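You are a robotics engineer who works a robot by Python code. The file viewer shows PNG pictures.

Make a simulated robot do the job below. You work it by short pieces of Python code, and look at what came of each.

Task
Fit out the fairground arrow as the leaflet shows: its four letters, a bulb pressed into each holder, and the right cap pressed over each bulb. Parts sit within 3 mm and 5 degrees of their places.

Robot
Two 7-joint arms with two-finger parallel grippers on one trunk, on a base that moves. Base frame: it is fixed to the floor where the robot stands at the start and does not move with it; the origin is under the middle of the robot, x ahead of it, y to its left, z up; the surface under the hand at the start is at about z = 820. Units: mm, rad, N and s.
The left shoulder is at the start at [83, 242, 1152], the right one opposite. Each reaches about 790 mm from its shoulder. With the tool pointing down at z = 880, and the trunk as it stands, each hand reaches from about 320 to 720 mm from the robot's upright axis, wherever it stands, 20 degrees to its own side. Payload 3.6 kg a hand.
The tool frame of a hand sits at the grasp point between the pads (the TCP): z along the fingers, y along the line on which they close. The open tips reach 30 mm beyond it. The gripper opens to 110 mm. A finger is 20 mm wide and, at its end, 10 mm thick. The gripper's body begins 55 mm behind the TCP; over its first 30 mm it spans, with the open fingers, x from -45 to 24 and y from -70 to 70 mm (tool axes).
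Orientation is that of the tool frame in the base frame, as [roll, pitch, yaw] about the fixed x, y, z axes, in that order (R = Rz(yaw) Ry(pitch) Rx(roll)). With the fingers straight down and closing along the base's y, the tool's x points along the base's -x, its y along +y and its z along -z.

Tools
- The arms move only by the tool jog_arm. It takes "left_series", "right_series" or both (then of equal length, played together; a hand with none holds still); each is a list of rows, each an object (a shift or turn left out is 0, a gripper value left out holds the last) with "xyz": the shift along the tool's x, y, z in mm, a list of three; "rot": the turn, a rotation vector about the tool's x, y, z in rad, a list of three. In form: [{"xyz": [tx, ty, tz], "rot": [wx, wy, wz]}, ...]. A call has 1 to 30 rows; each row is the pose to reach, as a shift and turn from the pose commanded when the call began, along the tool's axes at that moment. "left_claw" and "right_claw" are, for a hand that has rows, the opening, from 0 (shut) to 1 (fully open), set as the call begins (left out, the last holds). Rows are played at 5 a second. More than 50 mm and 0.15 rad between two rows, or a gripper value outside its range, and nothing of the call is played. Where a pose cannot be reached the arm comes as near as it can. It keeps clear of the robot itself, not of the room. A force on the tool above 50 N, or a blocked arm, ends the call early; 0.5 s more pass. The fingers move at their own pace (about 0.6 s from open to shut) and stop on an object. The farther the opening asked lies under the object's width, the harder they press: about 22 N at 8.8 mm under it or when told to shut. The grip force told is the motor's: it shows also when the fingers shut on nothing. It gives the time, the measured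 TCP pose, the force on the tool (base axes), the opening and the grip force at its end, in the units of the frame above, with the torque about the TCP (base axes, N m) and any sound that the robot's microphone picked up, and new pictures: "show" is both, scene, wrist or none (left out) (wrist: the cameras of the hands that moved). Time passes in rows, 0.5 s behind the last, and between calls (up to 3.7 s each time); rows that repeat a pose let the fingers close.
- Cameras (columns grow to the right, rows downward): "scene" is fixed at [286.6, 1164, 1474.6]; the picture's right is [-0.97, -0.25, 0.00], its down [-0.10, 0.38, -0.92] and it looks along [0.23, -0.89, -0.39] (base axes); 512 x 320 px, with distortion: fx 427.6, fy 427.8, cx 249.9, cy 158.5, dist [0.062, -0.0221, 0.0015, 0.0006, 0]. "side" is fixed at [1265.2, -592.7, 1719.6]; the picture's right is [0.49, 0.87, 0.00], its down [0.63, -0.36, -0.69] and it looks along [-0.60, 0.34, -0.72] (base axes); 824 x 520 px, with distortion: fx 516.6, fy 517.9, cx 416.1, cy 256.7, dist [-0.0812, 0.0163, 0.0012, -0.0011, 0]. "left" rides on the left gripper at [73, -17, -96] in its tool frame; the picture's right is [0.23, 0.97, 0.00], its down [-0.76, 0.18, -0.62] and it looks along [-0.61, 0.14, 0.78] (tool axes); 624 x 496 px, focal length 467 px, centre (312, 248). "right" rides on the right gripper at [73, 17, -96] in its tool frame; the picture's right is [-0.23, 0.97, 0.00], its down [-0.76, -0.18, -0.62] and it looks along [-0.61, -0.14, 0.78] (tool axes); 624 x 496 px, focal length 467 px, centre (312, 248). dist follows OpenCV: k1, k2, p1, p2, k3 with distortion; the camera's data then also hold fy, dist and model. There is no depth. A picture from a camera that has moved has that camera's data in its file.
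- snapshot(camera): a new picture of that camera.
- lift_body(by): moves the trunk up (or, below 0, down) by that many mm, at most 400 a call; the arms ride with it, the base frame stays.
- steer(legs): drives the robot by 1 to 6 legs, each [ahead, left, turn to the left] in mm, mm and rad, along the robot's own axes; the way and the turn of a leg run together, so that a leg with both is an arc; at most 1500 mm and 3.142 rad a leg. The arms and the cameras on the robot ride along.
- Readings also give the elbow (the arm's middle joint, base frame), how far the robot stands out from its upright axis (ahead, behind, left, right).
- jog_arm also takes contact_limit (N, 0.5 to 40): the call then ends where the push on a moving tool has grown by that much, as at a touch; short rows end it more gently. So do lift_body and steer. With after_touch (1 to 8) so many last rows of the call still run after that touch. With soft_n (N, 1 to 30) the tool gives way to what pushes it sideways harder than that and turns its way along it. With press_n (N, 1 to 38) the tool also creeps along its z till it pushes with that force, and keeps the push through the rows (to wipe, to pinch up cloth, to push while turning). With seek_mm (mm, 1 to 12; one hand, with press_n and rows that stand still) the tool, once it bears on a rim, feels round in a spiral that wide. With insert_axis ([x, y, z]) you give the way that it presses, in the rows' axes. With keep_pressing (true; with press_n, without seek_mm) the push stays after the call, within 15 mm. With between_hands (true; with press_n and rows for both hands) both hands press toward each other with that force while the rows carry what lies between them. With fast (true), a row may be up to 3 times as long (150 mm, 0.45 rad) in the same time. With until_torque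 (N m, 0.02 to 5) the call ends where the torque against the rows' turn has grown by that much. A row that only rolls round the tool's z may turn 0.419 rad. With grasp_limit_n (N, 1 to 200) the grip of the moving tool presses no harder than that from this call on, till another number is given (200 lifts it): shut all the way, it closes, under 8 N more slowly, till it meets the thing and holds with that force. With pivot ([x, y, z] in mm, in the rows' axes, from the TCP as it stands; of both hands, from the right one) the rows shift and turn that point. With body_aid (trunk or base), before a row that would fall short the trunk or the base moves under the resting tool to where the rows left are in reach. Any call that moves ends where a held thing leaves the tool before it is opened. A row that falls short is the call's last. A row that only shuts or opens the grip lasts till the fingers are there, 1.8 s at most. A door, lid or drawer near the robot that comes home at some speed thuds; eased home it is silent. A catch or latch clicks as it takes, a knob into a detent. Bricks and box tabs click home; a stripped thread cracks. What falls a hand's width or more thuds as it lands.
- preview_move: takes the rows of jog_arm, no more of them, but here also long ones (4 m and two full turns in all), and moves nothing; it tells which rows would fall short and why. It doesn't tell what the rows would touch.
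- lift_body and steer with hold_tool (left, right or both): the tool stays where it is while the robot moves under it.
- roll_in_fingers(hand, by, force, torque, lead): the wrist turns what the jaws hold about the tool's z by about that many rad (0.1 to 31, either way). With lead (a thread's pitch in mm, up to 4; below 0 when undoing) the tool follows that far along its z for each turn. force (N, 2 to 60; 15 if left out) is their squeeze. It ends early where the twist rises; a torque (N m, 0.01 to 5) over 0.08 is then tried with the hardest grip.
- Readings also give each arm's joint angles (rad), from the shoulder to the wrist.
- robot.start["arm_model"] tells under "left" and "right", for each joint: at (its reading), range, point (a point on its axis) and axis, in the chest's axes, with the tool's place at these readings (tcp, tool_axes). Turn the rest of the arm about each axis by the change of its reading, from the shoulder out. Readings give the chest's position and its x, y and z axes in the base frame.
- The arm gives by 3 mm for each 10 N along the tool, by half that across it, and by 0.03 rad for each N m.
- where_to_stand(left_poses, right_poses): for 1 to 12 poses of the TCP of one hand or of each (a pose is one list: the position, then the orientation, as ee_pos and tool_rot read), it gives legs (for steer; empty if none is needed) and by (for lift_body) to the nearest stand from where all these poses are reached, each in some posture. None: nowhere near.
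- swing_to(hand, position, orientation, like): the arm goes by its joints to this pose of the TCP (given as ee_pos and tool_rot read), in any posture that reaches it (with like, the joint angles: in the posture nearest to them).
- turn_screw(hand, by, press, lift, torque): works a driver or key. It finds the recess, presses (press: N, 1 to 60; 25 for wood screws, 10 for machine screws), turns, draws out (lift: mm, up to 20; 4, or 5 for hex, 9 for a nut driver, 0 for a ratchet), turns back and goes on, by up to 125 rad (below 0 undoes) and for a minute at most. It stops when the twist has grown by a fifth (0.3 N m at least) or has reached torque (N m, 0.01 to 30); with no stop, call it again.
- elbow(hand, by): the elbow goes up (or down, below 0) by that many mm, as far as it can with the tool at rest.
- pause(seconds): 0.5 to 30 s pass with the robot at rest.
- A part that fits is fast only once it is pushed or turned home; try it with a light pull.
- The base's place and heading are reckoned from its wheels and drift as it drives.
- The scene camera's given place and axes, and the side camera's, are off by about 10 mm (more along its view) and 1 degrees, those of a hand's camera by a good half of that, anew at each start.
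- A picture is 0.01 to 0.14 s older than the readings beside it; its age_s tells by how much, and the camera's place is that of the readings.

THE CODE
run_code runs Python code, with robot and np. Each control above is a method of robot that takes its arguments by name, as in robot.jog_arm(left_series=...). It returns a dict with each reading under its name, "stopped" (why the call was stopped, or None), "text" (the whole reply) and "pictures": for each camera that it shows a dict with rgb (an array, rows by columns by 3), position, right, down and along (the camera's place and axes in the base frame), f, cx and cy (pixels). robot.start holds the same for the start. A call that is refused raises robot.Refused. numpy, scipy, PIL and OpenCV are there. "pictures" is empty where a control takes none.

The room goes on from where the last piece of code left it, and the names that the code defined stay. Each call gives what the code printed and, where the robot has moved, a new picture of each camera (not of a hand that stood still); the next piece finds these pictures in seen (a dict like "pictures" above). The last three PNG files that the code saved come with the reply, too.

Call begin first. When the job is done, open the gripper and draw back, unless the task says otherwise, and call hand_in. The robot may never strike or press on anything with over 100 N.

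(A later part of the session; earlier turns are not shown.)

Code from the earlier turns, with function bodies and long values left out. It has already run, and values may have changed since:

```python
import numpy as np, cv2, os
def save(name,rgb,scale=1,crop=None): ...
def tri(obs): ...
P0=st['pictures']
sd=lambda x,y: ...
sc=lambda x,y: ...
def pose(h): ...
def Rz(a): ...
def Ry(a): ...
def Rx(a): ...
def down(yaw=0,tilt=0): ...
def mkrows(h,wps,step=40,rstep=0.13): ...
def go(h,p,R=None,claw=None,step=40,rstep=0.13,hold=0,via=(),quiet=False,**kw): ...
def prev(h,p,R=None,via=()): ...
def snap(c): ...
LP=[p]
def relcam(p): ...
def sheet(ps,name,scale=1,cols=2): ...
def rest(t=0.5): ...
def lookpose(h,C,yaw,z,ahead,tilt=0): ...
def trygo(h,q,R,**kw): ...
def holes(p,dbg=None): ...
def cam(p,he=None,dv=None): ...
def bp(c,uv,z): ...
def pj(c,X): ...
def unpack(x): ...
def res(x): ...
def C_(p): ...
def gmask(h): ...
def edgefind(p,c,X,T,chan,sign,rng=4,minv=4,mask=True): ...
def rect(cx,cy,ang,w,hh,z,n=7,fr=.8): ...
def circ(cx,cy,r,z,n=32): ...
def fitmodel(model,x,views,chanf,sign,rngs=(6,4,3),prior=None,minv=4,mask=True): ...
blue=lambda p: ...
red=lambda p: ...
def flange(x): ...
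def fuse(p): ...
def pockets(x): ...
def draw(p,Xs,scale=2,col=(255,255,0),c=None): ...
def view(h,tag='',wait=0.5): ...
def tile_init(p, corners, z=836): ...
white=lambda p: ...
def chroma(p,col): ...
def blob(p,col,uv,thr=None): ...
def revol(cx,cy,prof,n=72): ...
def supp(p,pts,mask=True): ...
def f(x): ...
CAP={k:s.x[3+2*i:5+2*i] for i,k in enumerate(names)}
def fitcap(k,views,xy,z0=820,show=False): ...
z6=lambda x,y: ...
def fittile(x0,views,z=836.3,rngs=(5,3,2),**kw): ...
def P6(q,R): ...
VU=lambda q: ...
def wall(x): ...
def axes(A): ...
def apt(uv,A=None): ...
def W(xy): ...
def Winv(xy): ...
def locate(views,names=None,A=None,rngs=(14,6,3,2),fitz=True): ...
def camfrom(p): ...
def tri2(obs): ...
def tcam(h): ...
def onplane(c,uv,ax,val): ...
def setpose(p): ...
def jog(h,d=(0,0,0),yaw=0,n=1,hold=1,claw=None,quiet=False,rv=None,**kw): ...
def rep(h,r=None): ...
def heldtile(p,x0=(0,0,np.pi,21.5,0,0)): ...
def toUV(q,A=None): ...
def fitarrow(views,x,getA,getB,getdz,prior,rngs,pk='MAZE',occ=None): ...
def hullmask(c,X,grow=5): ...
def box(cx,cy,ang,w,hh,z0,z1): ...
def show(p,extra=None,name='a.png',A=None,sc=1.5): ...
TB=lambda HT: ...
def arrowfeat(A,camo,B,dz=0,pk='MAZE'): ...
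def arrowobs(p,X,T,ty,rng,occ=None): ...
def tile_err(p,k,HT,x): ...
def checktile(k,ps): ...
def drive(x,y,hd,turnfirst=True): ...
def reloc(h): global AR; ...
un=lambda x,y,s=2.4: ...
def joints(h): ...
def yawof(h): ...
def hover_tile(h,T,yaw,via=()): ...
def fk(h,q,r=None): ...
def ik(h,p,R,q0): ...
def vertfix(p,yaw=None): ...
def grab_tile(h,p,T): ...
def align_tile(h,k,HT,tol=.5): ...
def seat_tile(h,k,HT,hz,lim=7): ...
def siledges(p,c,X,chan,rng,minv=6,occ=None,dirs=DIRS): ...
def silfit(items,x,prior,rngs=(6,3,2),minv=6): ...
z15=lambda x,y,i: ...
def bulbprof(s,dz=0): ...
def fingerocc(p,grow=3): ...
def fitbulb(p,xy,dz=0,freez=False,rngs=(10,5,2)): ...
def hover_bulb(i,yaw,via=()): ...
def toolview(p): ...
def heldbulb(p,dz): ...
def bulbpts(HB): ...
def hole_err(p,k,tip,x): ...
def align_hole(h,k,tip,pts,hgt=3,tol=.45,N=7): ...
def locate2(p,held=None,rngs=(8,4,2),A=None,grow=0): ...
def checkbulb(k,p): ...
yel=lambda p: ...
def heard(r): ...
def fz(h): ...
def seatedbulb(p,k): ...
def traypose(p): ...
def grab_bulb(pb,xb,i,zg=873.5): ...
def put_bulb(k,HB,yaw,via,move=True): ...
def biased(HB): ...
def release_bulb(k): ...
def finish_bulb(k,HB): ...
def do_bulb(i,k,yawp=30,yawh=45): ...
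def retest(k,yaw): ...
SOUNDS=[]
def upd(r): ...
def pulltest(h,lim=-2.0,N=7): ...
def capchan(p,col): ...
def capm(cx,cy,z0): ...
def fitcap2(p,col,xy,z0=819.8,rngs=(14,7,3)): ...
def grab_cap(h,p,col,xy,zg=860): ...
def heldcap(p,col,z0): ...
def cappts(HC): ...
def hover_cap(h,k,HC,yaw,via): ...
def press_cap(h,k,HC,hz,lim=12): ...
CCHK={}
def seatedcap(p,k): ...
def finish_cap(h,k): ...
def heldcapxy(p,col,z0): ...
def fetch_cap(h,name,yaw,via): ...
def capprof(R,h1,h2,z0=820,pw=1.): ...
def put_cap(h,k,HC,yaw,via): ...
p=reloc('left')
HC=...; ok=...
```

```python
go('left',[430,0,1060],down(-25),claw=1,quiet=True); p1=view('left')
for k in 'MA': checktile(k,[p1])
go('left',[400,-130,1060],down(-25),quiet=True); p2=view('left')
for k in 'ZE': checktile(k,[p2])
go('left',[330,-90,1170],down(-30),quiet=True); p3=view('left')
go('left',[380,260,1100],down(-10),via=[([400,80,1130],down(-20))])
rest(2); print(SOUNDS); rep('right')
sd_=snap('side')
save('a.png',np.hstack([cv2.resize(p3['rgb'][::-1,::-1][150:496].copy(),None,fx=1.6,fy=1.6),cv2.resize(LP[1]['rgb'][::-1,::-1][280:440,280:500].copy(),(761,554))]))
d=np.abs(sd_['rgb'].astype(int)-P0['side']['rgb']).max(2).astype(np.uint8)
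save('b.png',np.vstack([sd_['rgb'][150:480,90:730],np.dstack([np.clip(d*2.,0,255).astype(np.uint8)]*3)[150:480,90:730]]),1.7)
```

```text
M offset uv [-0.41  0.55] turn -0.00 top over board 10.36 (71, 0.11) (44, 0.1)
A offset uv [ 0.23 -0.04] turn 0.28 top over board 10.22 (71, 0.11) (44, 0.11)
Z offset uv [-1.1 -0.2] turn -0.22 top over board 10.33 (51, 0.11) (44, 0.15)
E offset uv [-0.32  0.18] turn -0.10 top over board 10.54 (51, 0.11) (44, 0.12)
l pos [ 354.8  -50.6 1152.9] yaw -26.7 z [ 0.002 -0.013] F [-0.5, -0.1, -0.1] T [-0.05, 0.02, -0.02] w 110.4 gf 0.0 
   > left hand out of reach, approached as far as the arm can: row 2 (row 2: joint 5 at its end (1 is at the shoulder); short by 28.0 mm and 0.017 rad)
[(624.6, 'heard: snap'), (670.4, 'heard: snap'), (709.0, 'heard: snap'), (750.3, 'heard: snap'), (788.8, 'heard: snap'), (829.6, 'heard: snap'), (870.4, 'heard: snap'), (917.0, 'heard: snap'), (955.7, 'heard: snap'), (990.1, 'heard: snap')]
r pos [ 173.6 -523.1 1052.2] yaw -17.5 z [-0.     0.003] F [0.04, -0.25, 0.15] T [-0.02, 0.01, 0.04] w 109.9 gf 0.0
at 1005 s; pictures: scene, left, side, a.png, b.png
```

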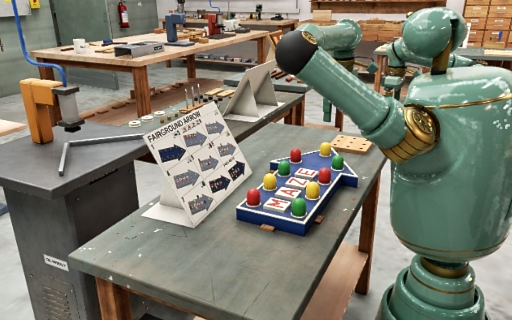

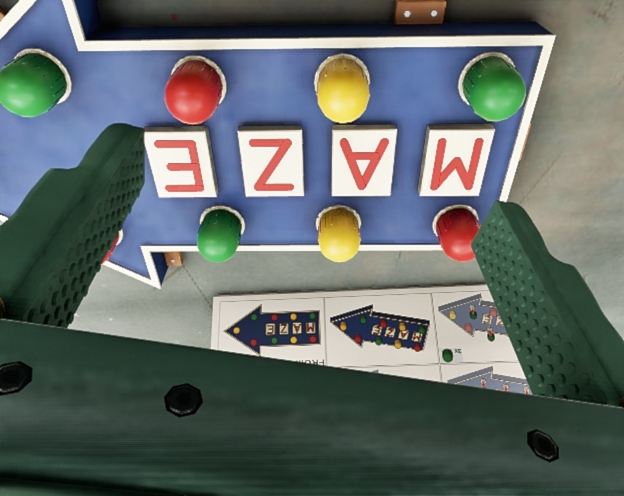

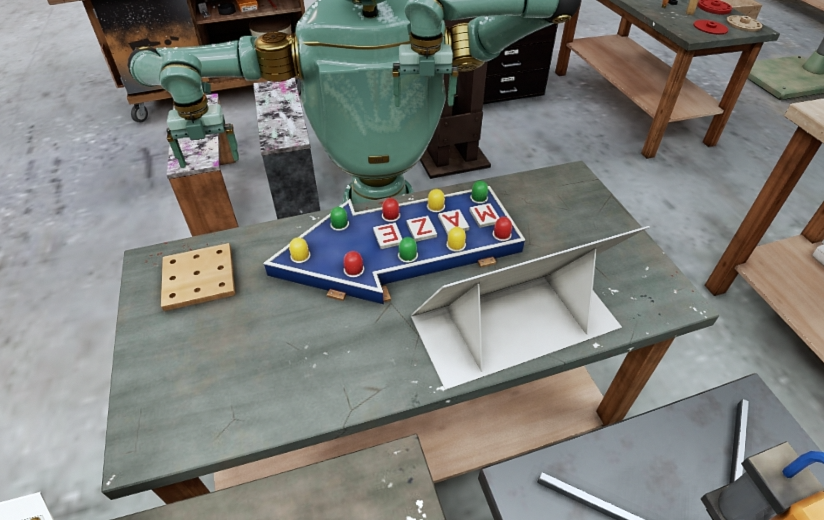

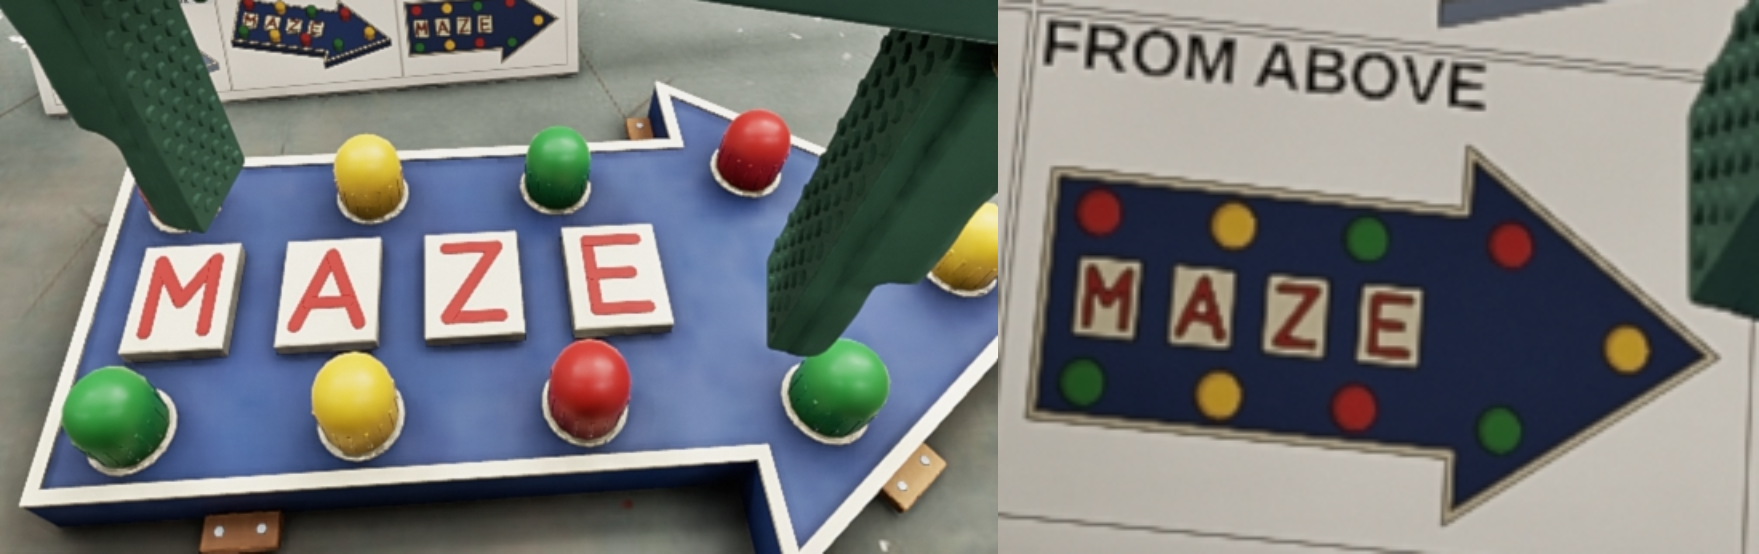

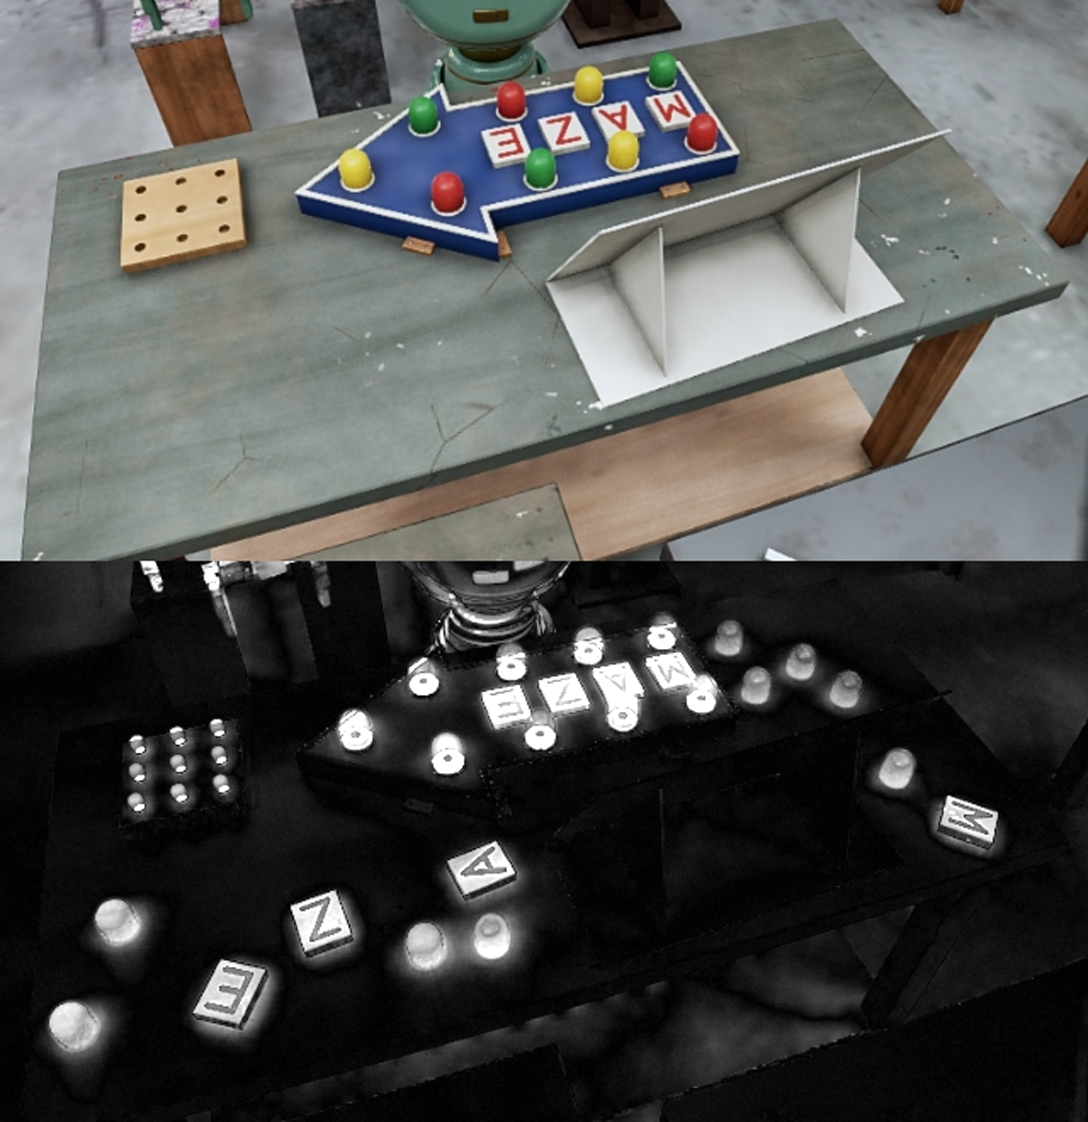

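Request:
hand_in()

```text
Handed in.
```

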